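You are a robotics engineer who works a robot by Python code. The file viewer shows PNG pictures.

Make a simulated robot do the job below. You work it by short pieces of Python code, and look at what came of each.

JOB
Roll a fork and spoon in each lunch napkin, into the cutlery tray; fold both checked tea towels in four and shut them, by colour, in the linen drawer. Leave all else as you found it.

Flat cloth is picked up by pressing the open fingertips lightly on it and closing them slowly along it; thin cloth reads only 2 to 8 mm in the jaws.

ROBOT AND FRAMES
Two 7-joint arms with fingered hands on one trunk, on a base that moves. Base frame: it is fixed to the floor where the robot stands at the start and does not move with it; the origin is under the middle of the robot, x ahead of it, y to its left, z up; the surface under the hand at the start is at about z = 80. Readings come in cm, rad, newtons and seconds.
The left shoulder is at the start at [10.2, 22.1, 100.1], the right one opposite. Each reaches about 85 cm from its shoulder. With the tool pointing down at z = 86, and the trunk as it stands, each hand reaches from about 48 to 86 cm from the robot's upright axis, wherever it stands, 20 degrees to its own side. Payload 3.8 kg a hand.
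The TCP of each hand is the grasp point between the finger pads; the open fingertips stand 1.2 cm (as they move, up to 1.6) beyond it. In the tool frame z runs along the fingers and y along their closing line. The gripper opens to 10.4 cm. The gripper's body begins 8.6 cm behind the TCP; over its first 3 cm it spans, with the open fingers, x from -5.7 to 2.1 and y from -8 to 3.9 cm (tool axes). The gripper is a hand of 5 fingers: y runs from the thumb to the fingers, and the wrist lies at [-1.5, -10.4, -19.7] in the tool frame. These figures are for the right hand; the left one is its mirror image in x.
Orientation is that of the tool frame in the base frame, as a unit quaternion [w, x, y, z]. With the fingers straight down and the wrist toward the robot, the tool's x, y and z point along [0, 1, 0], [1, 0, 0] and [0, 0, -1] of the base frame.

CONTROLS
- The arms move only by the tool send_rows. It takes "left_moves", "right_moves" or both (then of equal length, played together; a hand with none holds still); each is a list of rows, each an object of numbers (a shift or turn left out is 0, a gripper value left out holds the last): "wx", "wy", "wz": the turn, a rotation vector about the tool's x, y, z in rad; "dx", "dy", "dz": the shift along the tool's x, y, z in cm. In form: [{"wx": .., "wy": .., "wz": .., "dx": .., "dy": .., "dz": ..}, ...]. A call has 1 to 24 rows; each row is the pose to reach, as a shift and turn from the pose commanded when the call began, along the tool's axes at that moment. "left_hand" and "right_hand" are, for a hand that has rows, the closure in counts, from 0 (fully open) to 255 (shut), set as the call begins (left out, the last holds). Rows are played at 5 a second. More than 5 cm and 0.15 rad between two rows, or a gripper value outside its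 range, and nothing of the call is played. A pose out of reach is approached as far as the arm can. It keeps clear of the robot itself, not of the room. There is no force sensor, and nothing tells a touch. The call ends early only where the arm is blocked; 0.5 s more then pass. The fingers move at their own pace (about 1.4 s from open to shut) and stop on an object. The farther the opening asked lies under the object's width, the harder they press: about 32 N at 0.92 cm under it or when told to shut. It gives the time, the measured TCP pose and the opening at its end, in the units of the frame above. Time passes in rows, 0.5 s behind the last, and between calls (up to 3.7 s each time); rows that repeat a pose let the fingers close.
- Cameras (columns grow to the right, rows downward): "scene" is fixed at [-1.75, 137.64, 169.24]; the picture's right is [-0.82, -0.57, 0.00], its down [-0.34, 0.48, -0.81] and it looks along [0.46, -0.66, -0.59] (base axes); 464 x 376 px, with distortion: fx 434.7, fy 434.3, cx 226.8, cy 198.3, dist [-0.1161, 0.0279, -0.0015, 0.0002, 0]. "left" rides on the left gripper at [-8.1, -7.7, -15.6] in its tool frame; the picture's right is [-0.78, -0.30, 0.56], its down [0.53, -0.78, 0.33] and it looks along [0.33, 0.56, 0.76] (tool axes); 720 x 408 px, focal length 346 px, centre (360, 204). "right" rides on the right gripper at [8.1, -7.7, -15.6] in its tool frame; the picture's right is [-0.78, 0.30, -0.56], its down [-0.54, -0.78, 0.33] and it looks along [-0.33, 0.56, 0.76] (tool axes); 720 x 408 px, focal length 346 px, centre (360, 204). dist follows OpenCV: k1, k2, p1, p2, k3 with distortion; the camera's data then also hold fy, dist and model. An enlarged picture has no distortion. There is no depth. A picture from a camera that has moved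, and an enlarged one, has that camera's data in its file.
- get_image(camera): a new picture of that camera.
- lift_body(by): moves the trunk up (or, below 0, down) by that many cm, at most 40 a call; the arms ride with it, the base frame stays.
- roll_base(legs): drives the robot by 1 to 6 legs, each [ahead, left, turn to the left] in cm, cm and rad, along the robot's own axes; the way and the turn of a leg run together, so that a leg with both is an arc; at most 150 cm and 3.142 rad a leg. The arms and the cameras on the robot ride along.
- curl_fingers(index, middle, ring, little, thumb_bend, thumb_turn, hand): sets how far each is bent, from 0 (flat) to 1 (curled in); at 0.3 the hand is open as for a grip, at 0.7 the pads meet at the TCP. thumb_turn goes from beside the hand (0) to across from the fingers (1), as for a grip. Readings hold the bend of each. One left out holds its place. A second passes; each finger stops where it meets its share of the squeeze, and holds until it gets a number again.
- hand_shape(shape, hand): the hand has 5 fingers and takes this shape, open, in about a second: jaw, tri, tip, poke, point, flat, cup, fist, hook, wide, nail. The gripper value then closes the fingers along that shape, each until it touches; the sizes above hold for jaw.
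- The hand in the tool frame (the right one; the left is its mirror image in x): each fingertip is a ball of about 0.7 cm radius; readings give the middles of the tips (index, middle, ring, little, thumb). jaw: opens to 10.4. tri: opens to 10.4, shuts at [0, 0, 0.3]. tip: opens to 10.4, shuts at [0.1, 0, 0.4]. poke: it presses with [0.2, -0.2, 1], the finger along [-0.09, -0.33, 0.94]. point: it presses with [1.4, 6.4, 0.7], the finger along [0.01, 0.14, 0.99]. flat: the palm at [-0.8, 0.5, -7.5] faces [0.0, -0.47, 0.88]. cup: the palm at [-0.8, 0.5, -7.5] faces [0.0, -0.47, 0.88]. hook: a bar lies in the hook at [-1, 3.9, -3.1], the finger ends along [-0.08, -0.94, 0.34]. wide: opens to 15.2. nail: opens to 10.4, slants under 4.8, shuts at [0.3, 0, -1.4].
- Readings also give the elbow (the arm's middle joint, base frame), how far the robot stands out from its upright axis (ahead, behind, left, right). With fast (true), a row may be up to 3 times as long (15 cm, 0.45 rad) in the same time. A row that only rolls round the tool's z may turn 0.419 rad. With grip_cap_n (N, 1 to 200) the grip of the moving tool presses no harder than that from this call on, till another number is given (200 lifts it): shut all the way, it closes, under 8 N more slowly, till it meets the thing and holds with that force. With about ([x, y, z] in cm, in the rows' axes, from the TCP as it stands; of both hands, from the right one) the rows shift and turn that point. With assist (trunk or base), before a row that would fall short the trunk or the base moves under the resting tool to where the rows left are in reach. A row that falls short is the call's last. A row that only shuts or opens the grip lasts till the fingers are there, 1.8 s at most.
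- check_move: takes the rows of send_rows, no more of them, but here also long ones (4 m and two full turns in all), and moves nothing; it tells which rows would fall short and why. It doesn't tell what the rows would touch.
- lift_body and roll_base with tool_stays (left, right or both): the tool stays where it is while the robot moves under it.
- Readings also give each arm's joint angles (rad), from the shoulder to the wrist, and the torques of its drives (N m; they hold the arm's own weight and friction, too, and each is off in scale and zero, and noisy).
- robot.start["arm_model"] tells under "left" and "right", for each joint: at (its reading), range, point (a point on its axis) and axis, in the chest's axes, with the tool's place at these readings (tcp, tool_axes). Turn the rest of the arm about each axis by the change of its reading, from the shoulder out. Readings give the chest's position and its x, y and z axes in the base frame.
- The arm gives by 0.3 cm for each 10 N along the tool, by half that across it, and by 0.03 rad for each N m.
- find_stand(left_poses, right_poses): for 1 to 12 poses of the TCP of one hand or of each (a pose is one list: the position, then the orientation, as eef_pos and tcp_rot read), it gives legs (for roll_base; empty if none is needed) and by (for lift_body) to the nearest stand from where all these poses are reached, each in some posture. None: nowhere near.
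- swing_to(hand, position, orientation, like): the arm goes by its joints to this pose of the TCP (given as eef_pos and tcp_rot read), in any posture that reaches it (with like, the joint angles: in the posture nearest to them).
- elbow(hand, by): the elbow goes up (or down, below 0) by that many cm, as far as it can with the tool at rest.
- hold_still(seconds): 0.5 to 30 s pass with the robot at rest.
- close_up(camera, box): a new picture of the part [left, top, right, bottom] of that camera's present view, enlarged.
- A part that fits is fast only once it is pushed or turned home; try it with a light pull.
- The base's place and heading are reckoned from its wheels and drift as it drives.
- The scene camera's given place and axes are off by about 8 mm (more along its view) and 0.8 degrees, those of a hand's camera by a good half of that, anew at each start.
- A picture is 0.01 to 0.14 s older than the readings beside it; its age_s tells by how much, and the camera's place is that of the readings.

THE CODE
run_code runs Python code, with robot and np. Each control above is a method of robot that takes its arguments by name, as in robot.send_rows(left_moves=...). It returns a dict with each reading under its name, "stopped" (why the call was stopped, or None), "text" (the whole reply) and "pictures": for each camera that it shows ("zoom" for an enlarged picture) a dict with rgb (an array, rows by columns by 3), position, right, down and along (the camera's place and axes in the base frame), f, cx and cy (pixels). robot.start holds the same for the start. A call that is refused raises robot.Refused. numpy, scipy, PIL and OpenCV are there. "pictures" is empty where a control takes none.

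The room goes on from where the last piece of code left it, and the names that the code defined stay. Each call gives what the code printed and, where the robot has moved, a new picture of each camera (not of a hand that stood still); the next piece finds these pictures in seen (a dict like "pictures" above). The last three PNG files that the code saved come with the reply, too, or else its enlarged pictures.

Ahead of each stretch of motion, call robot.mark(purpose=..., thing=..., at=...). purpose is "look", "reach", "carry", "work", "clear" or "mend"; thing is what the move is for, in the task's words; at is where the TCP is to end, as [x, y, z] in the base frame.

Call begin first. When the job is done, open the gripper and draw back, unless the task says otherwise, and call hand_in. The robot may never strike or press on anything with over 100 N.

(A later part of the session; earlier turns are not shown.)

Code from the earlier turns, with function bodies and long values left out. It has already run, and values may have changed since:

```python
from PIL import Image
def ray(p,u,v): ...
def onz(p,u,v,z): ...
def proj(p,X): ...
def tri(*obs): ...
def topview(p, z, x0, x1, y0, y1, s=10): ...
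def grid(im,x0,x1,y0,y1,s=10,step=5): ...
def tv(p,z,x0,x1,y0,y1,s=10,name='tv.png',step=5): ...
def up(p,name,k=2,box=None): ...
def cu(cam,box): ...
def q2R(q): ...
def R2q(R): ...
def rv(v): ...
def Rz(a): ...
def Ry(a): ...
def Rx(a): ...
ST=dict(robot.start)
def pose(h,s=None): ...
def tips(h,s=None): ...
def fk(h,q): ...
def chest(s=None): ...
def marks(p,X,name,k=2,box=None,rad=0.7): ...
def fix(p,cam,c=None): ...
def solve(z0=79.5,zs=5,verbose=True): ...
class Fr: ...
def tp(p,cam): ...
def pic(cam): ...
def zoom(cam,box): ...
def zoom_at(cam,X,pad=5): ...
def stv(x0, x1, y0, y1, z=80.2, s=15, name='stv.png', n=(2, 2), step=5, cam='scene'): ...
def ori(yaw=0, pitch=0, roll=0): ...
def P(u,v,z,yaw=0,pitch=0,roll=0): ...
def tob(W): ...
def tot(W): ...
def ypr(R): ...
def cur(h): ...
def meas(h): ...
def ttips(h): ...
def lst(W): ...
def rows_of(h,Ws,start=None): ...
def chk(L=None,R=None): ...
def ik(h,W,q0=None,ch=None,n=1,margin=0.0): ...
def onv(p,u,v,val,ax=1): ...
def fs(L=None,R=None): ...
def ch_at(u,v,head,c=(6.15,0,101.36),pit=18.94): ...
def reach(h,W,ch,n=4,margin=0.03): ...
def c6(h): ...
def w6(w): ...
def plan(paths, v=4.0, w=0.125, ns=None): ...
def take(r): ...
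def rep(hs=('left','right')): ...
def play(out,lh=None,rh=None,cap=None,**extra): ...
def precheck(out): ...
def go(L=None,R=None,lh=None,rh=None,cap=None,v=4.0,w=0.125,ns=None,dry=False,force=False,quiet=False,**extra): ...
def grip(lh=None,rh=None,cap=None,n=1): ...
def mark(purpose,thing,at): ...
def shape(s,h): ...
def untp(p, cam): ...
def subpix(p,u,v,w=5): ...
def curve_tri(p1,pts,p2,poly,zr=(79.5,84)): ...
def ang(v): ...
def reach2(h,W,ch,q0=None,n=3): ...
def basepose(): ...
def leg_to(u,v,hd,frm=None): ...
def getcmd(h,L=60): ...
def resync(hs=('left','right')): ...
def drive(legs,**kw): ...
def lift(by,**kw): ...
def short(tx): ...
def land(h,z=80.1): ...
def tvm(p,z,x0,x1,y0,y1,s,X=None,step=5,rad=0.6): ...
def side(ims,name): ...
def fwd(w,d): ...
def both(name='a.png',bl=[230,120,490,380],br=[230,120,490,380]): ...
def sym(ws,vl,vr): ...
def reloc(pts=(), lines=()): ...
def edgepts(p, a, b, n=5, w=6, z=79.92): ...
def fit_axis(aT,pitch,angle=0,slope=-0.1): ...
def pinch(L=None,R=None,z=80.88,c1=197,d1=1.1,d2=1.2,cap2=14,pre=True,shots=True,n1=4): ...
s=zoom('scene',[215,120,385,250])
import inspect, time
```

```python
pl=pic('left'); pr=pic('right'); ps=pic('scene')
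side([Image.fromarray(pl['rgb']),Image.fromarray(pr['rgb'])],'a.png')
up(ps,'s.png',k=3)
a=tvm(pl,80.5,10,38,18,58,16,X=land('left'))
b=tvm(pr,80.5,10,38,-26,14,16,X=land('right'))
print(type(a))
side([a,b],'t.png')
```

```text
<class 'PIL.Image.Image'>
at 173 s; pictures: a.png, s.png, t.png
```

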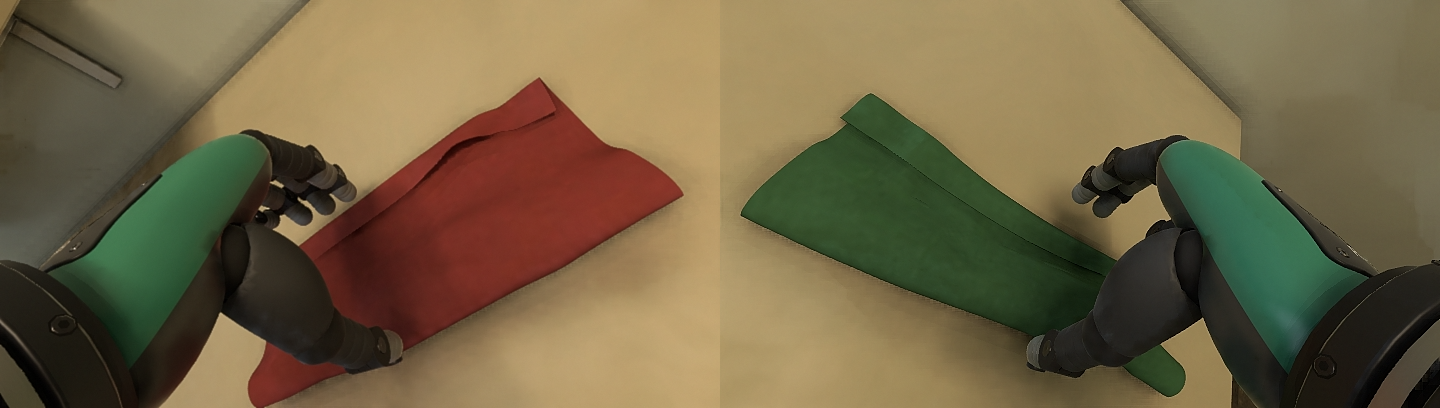

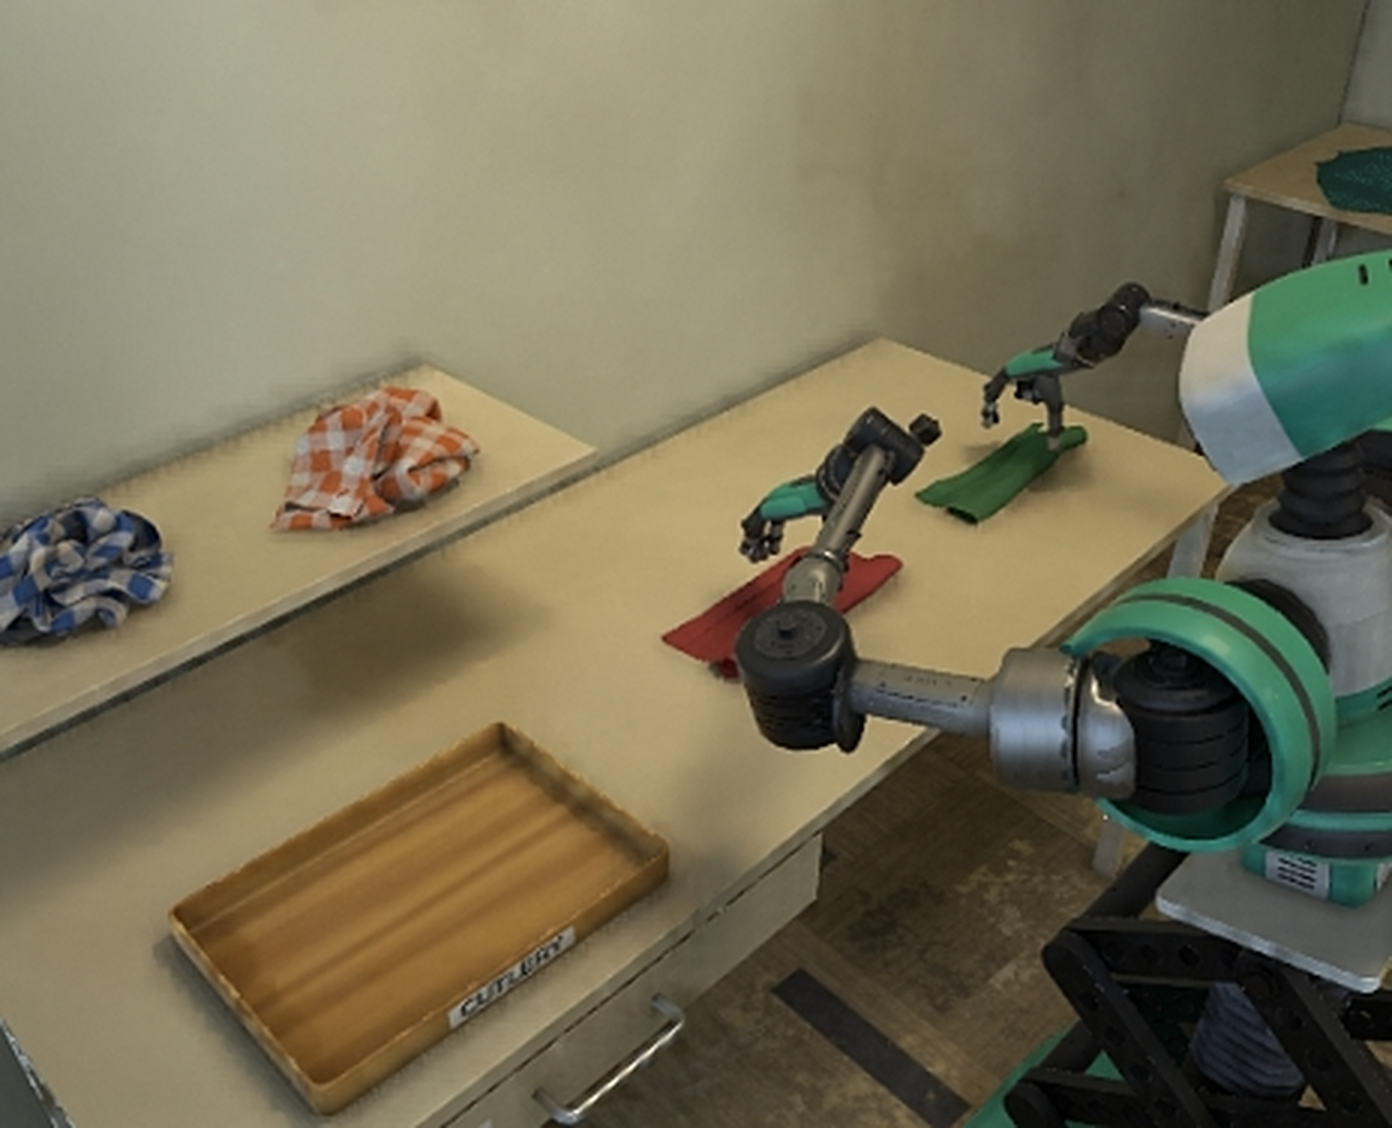

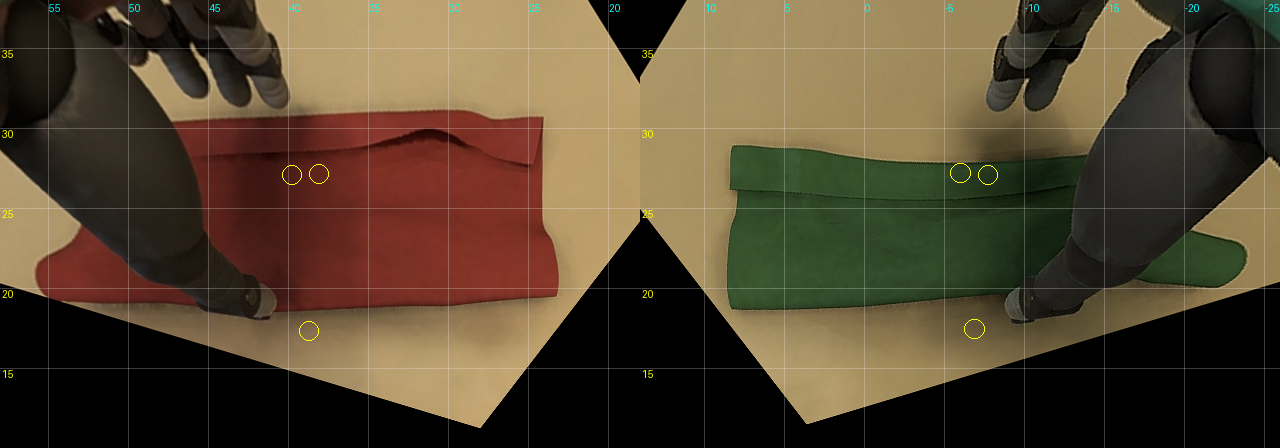

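```python
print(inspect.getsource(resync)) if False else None
mark('reach','red and green napkin rolls',(21.3,38.7,81.1))
go(L=[(21.3,38.7,83.5,0,0.5,0),(21.3,38.7,81.05,0,0.5,0)],R=[(22.1,-7,83.5,0,0.5,0),(22.1,-7,81.15,0,0.5,0)],lh=102,rh=104,ns=[3,3])
both('a.png')
print(ttips('left').round(1),ttips('right').round(1))
```

```text
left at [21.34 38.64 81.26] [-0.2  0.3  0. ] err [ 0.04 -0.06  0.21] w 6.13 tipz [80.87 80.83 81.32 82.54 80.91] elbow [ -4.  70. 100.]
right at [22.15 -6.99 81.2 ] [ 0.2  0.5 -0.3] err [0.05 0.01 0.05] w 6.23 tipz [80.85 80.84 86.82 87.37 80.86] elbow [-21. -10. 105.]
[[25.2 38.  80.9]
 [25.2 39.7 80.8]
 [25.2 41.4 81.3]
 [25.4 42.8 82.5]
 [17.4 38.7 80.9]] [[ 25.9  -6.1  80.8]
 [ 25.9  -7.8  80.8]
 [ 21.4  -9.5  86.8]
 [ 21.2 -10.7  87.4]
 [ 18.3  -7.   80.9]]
at 175 s; pictures: scene, right, left, a.png
```

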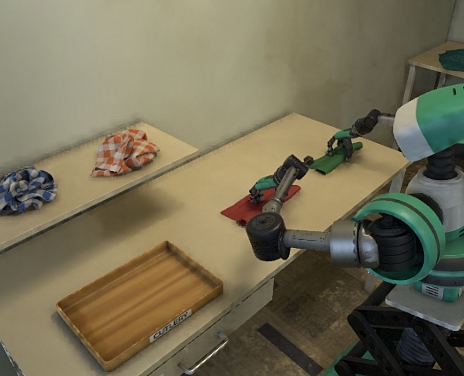

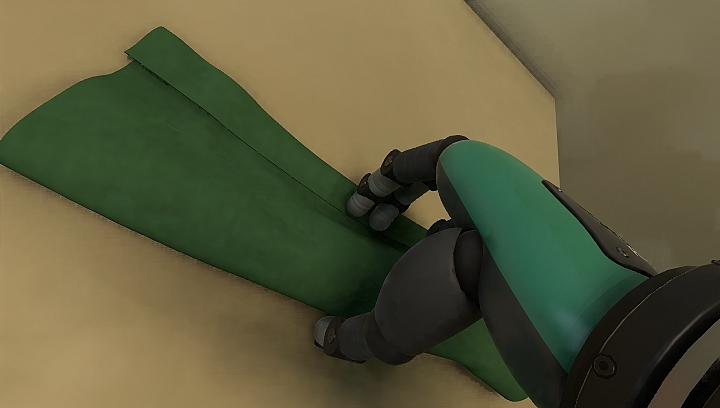

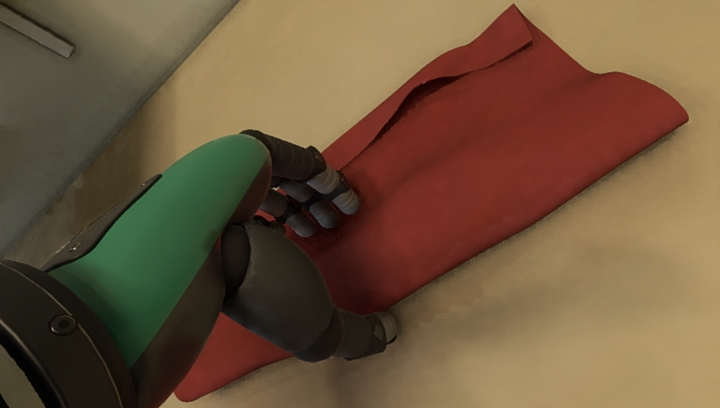

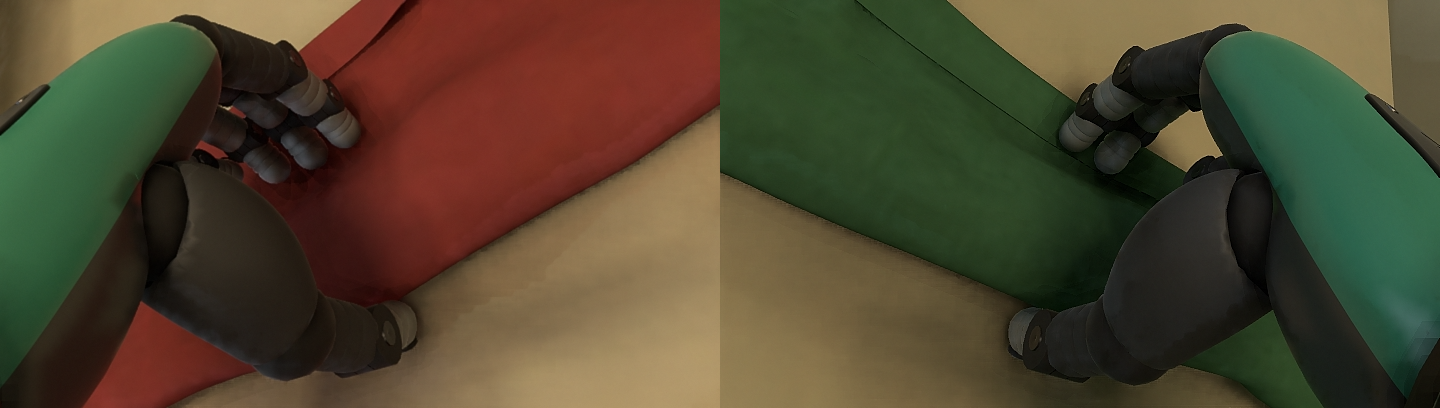

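```python
go(L=[(21.3,38.7,80.92,0,0.5,0)],R=[(22.1,-7,81.1,0,0.5,0)],lh=255,rh=255,cap=7,ns=[10])
both('a.png')
print(ttips('left').round(1),ttips('right').round(1))
```

```text
left at [21.37 38.73 81.14] [-0.1  0.3  0. ] err [0.07 0.03 0.22] w 0.3 tipz [80.75 80.68 81.11 82.28 80.84] elbow [ -4.  70. 100.]
right at [22.08 -6.96 81.29] [ 0.2  0.4 -0.2] err [-0.02  0.04  0.19] w 0.0 tipz [80.91 80.92 86.9  87.49 80.92] elbow [-21. -10. 105.]
[[21.7 38.1 80.8]
 [21.5 39.9 80.7]
 [21.5 41.5 81.1]
 [21.6 43.1 82.3]
 [19.2 38.8 80.8]] [[ 22.4  -6.1  80.9]
 [ 22.5  -7.8  80.9]
 [ 21.3  -9.5  86.9]
 [ 21.3 -10.6  87.5]
 [ 20.8  -7.   80.9]]
at 178 s; pictures: scene, right, left, a.png
```

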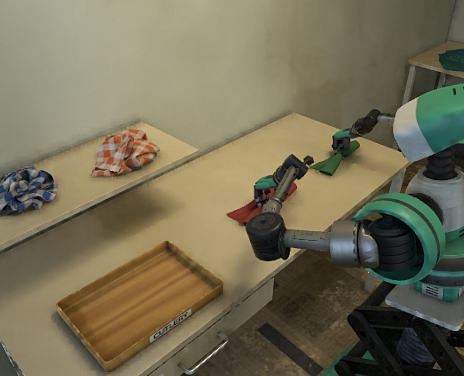

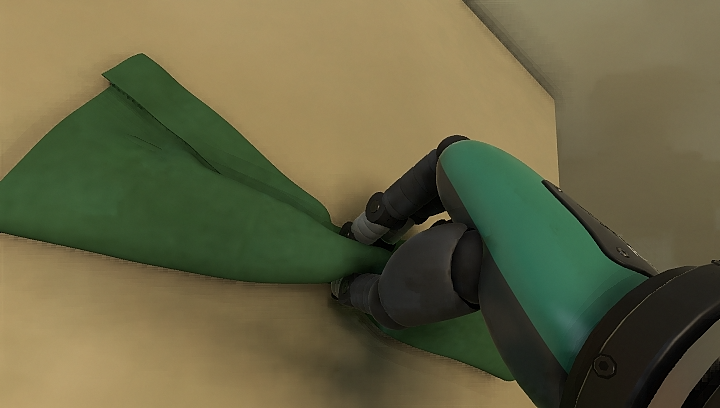

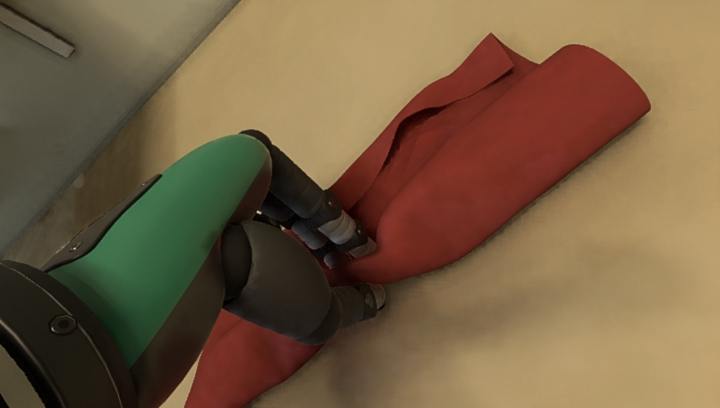

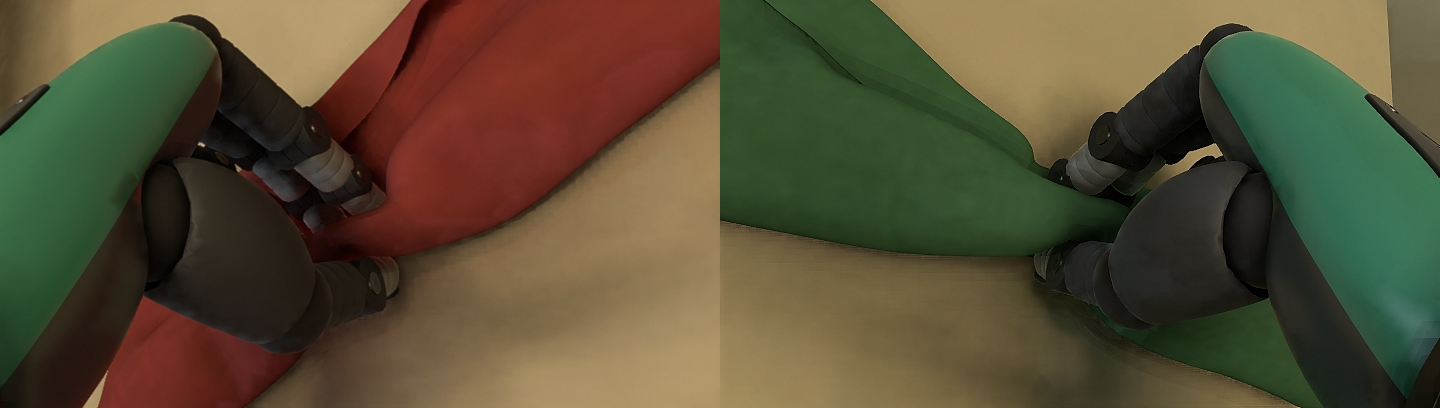

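```python
mark('carry','red and green napkin rolls',(21.3,38.7,85))
go(L=[(21.3,38.7,81.2,0,0.5,0),(21.3,38.7,85,0,0.5,0)],R=[(22.1,-7,81.4,0,0.5,0),(22.1,-7,85,0,0.5,0)],lh=255,rh=255,cap=12,ns=[3,5])
print(ttips('left').round(1),ttips('right').round(1))
z=zoom('scene',[200,110,380,250]); up(z,'s.png',k=2)
```

```text
left at [21.19 38.6  84.93] [-0.3  0.3  0. ] err [-0.11 -0.1  -0.07] w 0.0 tipz [84.42 84.49 84.89 86.07 84.56] elbow [ -3.  70. 101.]
right at [22.22 -7.05 84.97] [ 0.2  0.3 -0.1] err [ 0.12 -0.05 -0.03] w 0.0 tipz [84.59 84.58 91.53 92.03 84.67] elbow [-21. -10. 106.]
[[21.6 38.1 84.4]
 [21.3 39.7 84.5]
 [21.3 41.4 84.9]
 [21.4 42.9 86.1]
 [19.3 38.6 84.6]] [[ 22.5  -6.   84.6]
 [ 22.7  -7.8  84.6]
 [ 21.7  -9.6  91.5]
 [ 21.7 -10.7  92. ]
 [ 21.3  -7.2  84.7]]
at 180 s; pictures: scene, right, left, s.png
```

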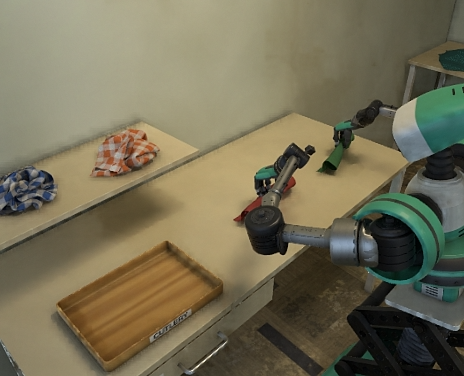

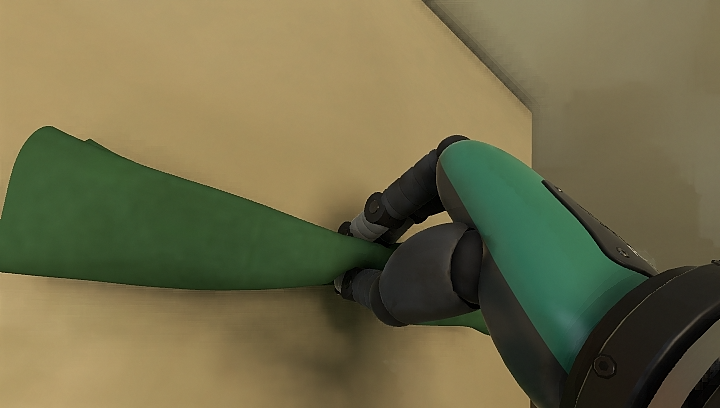

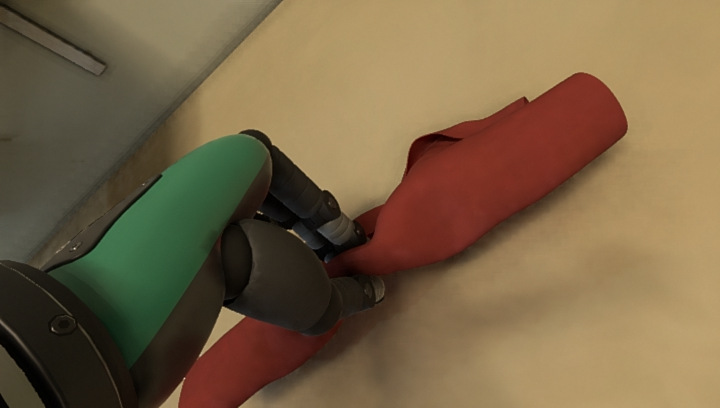

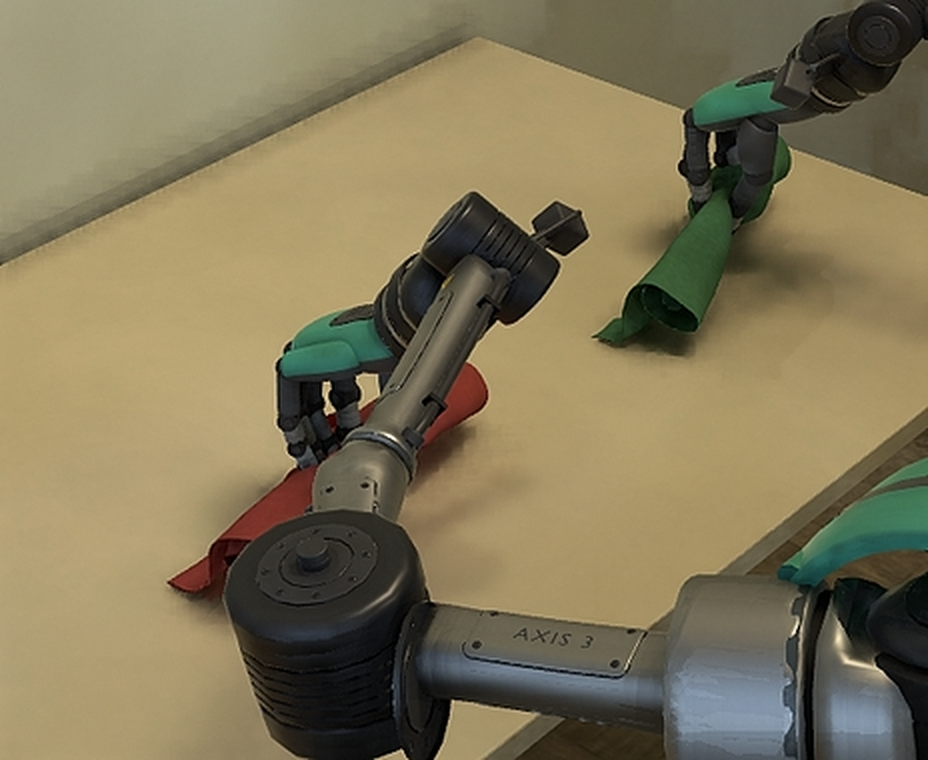

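```python
z1=zoom('scene',[300,125,375,190]); z2=zoom('scene',[225,165,310,235])
side([Image.fromarray(z1['rgb']),Image.fromarray(z2['rgb'])],'s.png')
pl=pic('left'); pr=pic('right')
side([tvm(pl,85,10,38,18,58,16),tvm(pr,85,10,38,-26,14,16)],'t.png')
print(z1['rgb'].shape,z2['rgb'].shape)
```

```text
(380, 464, 3) (380, 464, 3)
at 184 s; pictures: s.png, t.png
```

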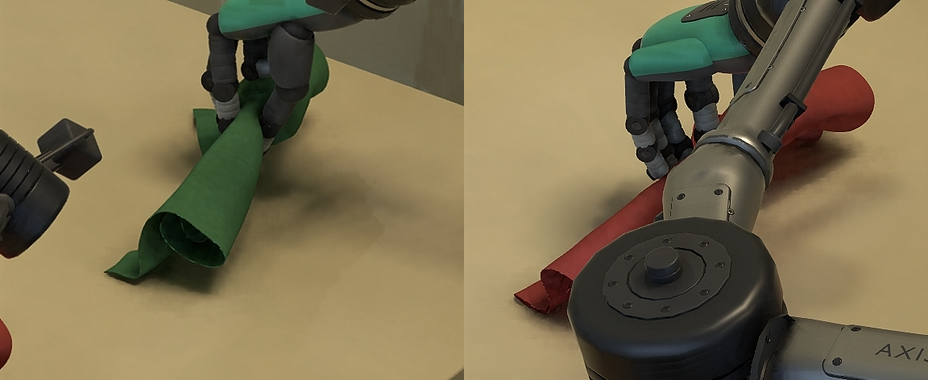

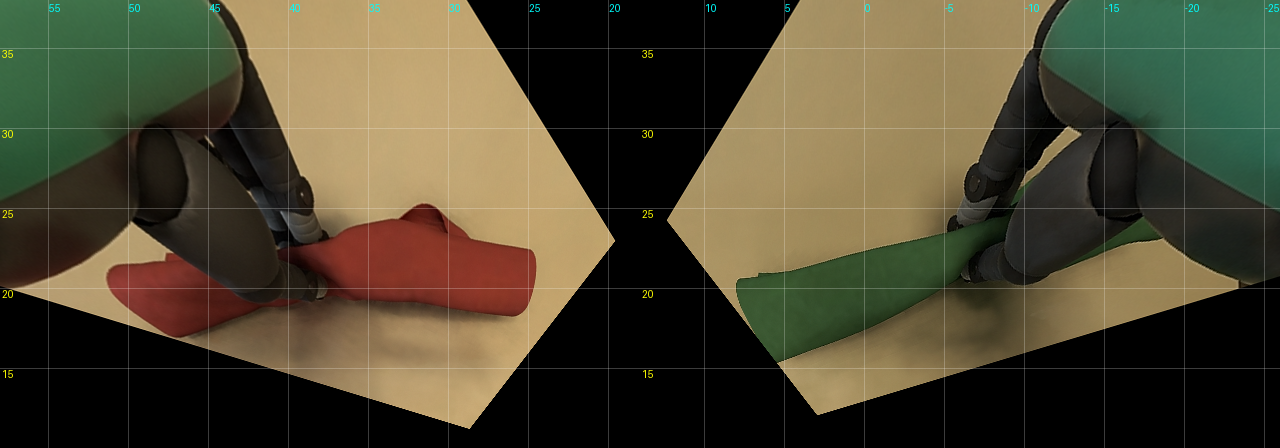

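```python
mark('carry','red napkin roll to the cutlery tray',(16,95.7,93))
go(L=[(20.5,38.7,89,0,0,0),(16,38.9,93,0,0,0)],R=[(21,-5,89,-5,0,0),(14,2,93,-15,0,0)],ns=[3,4])
z1=zoom('scene',[260,110,370,200]); z2=zoom('scene',[225,150,325,235])
side([Image.fromarray(z1['rgb']),Image.fromarray(z2['rgb'])],'s.png')
print(basepose()); print({k:v for k,v in ST.items() if 'stand' in k or 'out' in k})
```

```text
left at [16.09 38.81 93.12] [-0.2  0.3 -0.1] err [ 0.09 -0.09  0.12] w 0.0 tipz [92.78 92.69 93.14 94.25 92.75] elbow [ -3.  71. 104.]
right at [14.1   2.06 93.06] [-14.8   0.4   0. ] err [0.1  0.06 0.06] w 0.0 tipz [ 92.68  92.65  99.62 100.11  92.75] elbow [-26. -11. 109.]
(np.float64(-38.24743170669338), np.float64(39.528966857348486), np.float64(-0.35432230540248355))
{'stands out': [58.0, 37.6, 38.2, 57.6], "right joints allow a turn about the tool's z of": [2.443, -3.316], "left joints allow a turn about the tool's z of": [2.793, -2.269]}
at 186 s; pictures: scene, right, left, s.png
```

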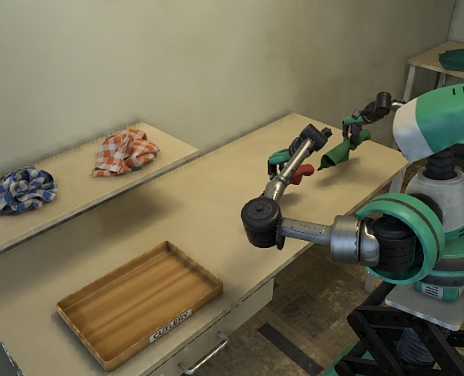

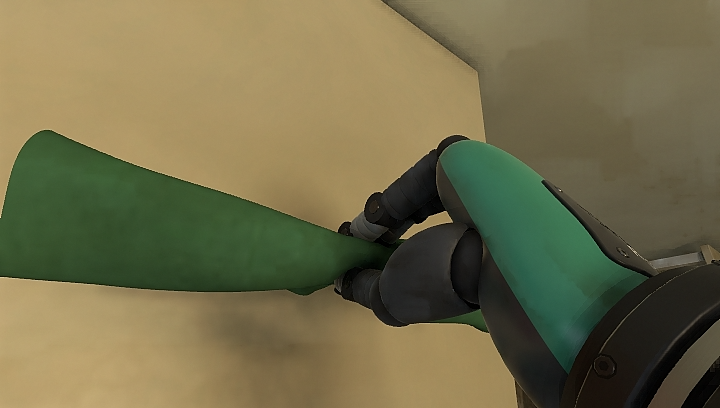

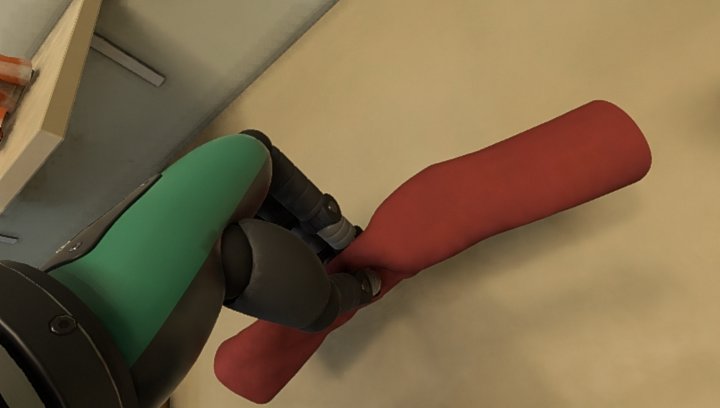

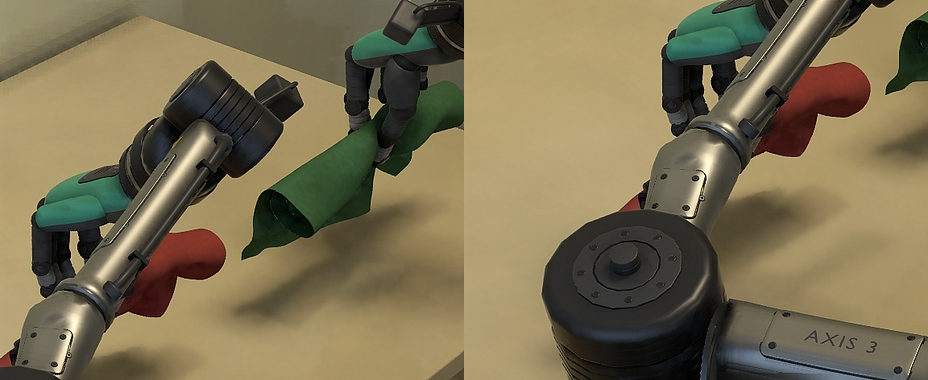

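```python
pl=pic('left'); pr=pic('right')
z1=zoom('scene',[260,110,370,200]); z2=zoom('scene',[225,150,325,235])
print(tri((pl,628,135),(z2,845-464,92)))
print(tri((pr,22,190),(z1,270,212)))
for zz in [86,88,90,92,94]:
    print(zz,onz(pl,232,375,zz).round(1), onz(pl,628,135,zz+4).round(1))
marks(z2,[np.array([16,52,z]) for z in [86,88,90,92]],'s.png',k=2)
```

```text
(array([15.75, 24.63, 90.7 ]), [0.19, 0.19])
(array([14.48, 16.65, 92.  ]), [0.41, 0.41])
86 [16.6 58.3 86. ] [15.9 24.3 90. ]
88 [15.9 55.8 88. ] [15. 25. 92.]
90 [15.1 53.4 90. ] [14.2 25.7 94. ]
92 [14.3 50.9 92. ] [13.3 26.3 96. ]
94 [13.5 48.4 94. ] [12.4 27.  98. ]
at 190 s; pictures: s.png
```

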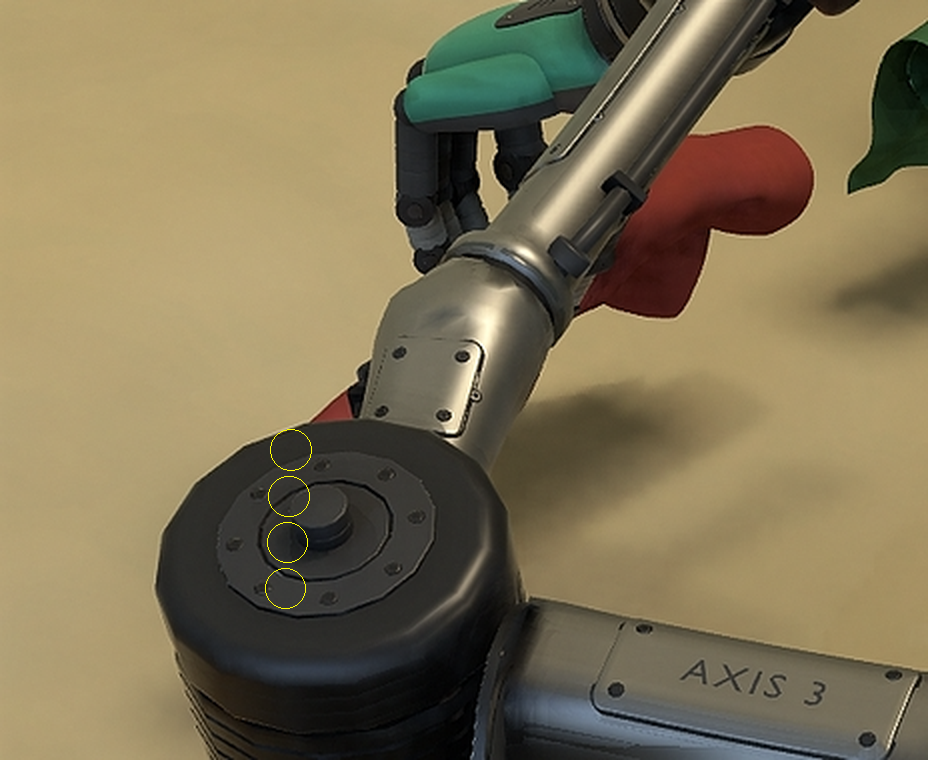

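```python
print(onv(z2,675/2,315/2,17,0), onv(z2,675/2,315/2,15,0), onv(z1,243,260,16.5,0))
# reach checks from candidate stands
for bv in [80,85,90,95.5]:
    ch=ch_at(-38.2,bv,0,(3.7,0,109.25),12.4)
    print(bv,[reach2('right',P(*w),ch) for w in [(8,95,90,-15,0,0),(12,95,82.5,-15,-15,0)]],[reach2('left',P(*w),ch) for w in [(21,95.7,82,0,-10,0)]])
```

```text
[17.   28.07 85.77] [15.   31.04 88.09] [16.5  17.29 86.89]
80 [0.0, 0.0] [0.0]
85 [0.0, 0.0] [0.0]
90 [0.0, 0.0] [0.0]
95.5 [0.0, 0.0] [0.0]
at 190 s; pictures: none, as the robot has not moved
```

```python
leg=leg_to(-38.2,96.3,0); print(leg)
drive([leg])
rep(); print(basepose())
```

```text
[-0.1281070575567571, 56.77099887907274, 0.00618409084253023]
Traceback (most recent call last):
  File "code110", line 2, in <module>
    drive([leg])
    ~~~~~^^^^^^^
  File "code55", line 6, in drive
    r=robot.roll_base(legs=legs,**kw);take(r);resync()
Refused: the controller broke the call off; the robot may have moved
at 208 s; pictures: scene, right, left
```

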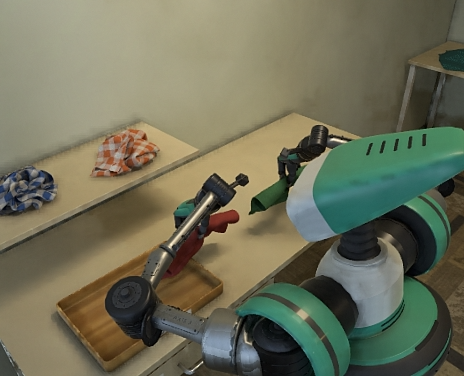

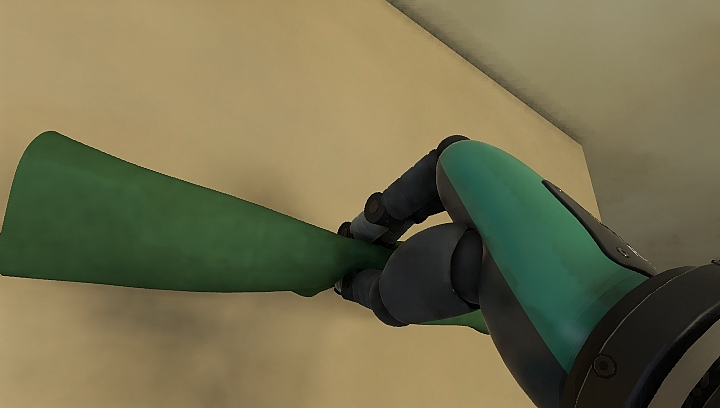

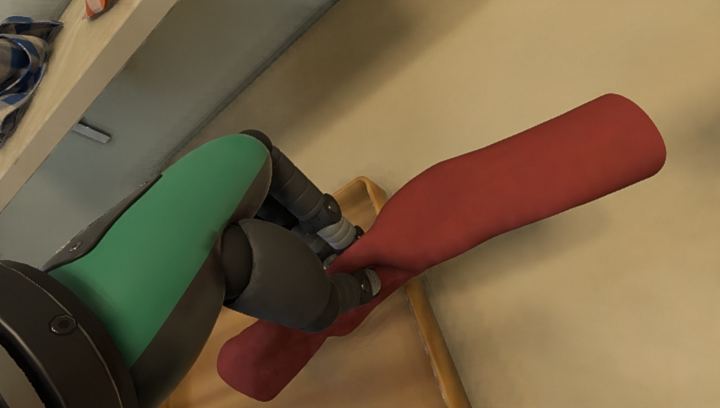

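```python
r=robot.get_image(camera='left')
print(r.keys()); print(r['text'][:2500])
```

```text
dict_keys(['stopped', 'text', 'taken', 'pictures'])
taken
at 211 s; pictures: none, as the robot has not moved
```

```python
print({k:v for k,v in r['pictures']['left'].items() if k!='rgb'})
c=robot.check_move(left_moves=[{'dx':0.0}])
print(c.keys()); print(c['text'][:1500])
print(ST.keys())
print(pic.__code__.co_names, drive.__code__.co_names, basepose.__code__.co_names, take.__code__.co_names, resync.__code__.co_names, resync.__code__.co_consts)
```

```text
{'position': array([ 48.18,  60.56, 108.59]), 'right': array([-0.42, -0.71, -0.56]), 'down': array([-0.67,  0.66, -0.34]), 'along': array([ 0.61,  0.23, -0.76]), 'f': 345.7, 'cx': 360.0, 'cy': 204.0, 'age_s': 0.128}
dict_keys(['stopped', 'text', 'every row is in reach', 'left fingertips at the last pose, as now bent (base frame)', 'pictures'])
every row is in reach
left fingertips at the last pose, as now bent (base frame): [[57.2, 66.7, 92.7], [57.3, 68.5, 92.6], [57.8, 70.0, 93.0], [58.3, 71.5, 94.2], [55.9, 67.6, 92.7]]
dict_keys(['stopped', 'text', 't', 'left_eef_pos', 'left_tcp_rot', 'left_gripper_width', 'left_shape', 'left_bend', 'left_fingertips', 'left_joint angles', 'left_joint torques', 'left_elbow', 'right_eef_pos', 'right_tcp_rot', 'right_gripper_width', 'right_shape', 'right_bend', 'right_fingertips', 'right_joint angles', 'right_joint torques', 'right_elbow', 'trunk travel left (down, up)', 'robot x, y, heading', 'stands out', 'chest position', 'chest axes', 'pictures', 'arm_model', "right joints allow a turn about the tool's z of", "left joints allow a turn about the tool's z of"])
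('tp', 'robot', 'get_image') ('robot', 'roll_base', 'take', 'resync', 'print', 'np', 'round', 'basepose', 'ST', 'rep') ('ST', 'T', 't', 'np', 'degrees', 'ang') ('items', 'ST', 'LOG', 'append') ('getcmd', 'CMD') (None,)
at 215 s; pictures: scene, right, left
```

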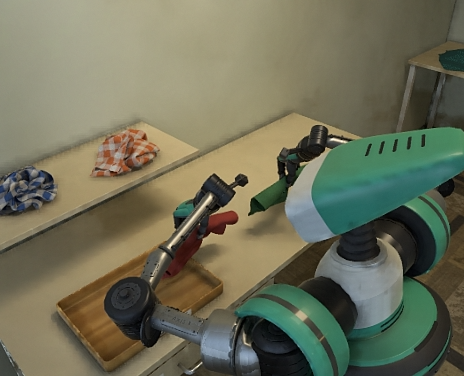

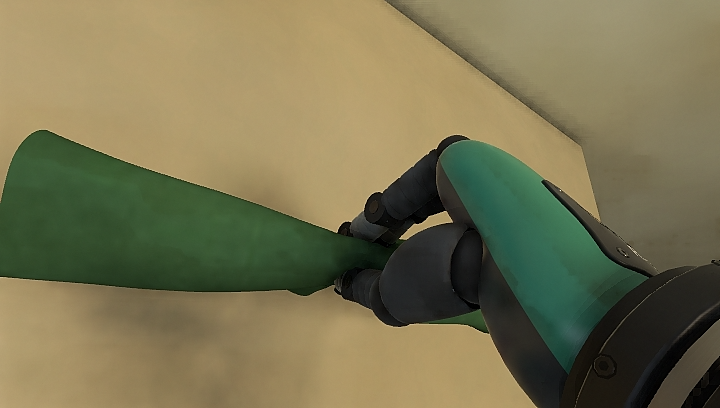

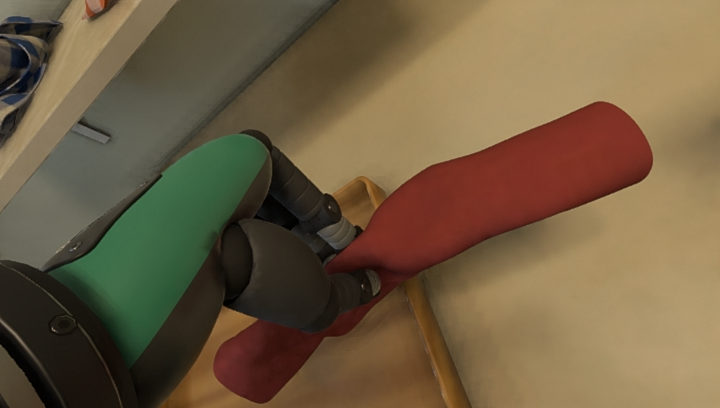

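```python
r=robot.hold_still(seconds=0.5); take(r); resync(); rep(); print(basepose()); print(r['text'][:1800])
ps=pic('scene'); up(ps,'s.png',k=3)
```

```text
left at [16.03 76.15 93.06] [-0.   0.2  0.1] err [-0.07  0.01  0.03] w 0.0 tipz [92.72 92.63 93.09 94.21 92.69] elbow [ -3. 108. 104.]
right at [14.37 39.2  93.13] [-14.8  -0.1   0.1] err [ 0.02 -0.06  0.03] w 0.0 tipz [ 92.75  92.72  99.69 100.18  92.83] elbow [-25.  26. 108.]
(np.float64(-37.645593412740624), np.float64(76.29810460448545), np.float64(-0.35432230540248355))
t: 219.4
left_eef_pos: [57.25, 67.34, 93.06]
left_tcp_rot: [0.001, 0.767, 0.642, 0.002]
left_gripper_width: 0.0
left_shape: jaw
left_bend: [0.71, 0.72, 0.72, 0.72, 0.66, 1.0]
left_fingertips: [[-0.59, -0.02, 0.34], [1.16, -0.19, 0.43], [2.68, -0.04, -0.03], [4.33, 0.19, -1.14], [0.0, -1.35, 0.36]]
left_joint angles: [1.606, 0.431, -1.264, 1.859, 0.831, -1.677, 1.269]
left_joint torques: [21.06, 0.28, 5.4, 1.09, -0.72, 0.19, -0.15]
left_elbow: [43.93, 102.22, 104.31]
right_eef_pos: [49.12, 31.26, 93.13]
right_tcp_rot: [-0.001, 0.843, 0.538, 0.0]
right_gripper_width: 0.0
right_shape: tri
right_bend: [0.7, 0.7, 1.0, 1.0, 0.7, 1.0]
right_fingertips: [[1.1, 0.27, 0.38], [-0.75, 0.53, 0.41], [-2.53, -0.5, -6.56], [-3.64, -0.5, -7.05], [-0.11, -0.89, 0.3]]
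right_joint angles: [1.585, 1.484, -1.23, 2.049, 1.141, -1.265, 0.862]
right_joint torques: [8.06, 2.32, 7.78, -1.11, -0.5, 0.75, -0.11]
right_elbow: [7.75, 25.02, 108.38]
trunk travel left (down, up): [-16.9, 28.7]
robot x, y, heading: [4.44, 76.93, -0.183]
stands out: [58.0, 37.6, 38.2, 57.6]
chest position: [7.78, 76.69, 109.38]
chest axes: [[0.9612, -0.1734, -0.2143], [0.1776, 0.9841, 0.0002], [0.2109, -0.0382, 0.9768]]
at 220 s; pictures: scene, s.png
```

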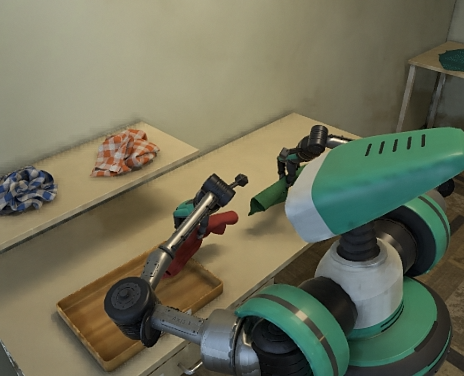

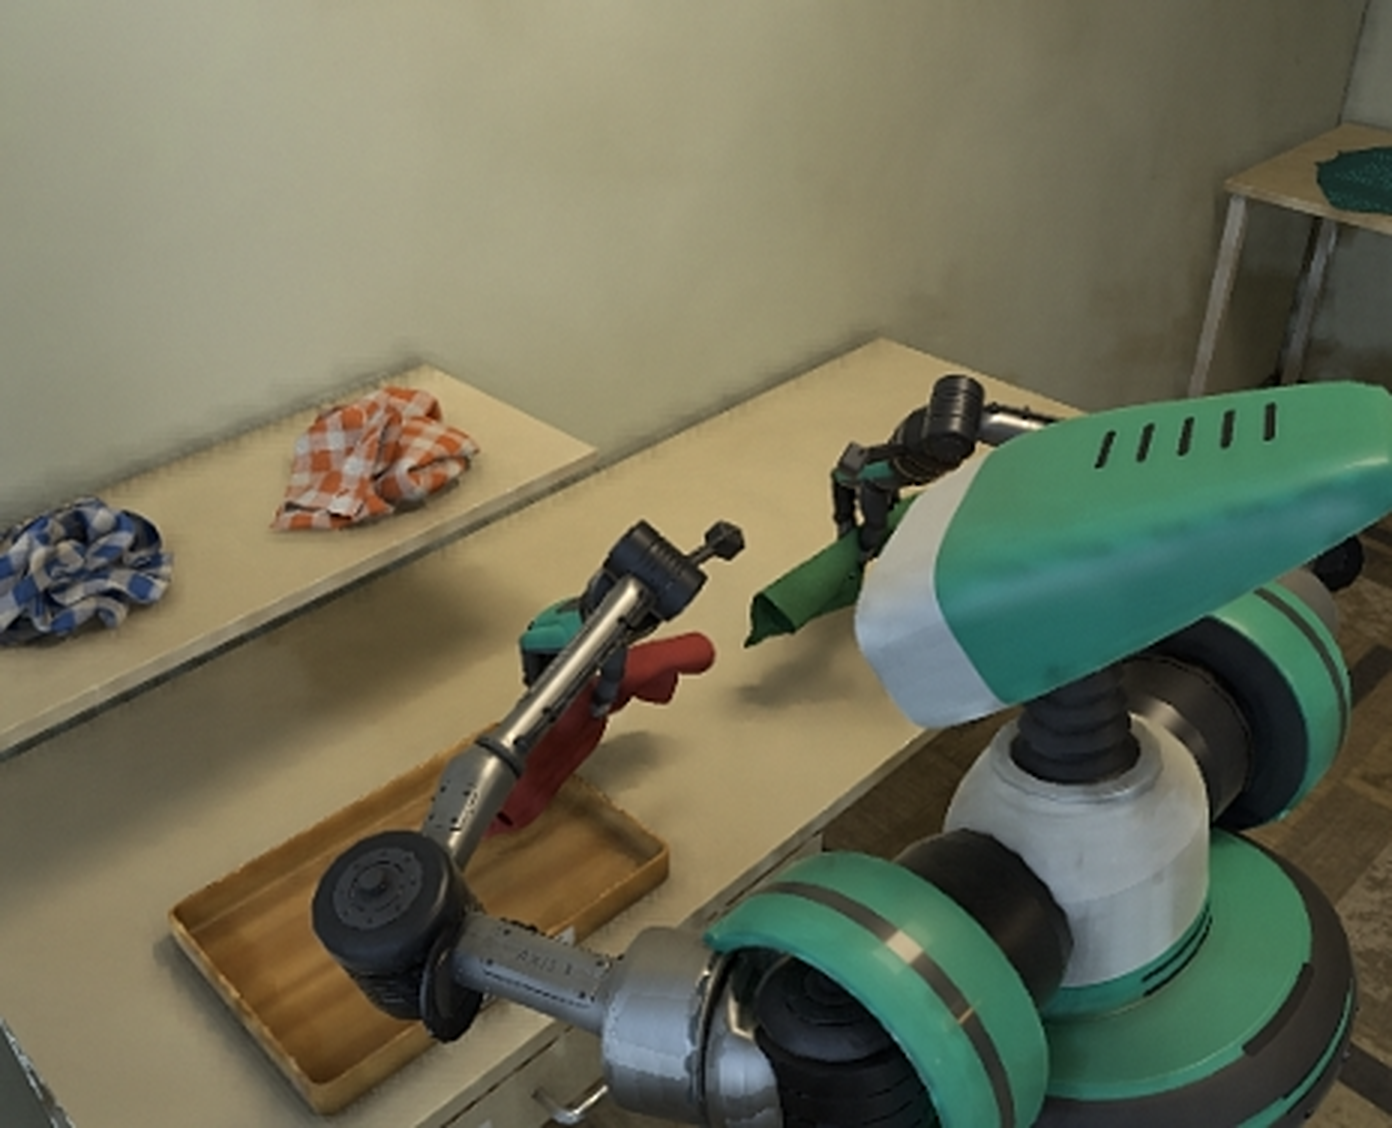

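```python
pl=pic('left'); pr=pic('right')
zs=zoom('scene',[45,230,235,376])
side([tvm(zs,84,0,36,70,120,14),tvm(pl,84,0,36,70,120,14)],'t.png')
zl=zoom('left',[300,150,520,408]); up(zl,'a.png',k=2)
up(zs,'s.png',k=2)
```

```text
at 224 s; pictures: t.png, a.png, s.png
```

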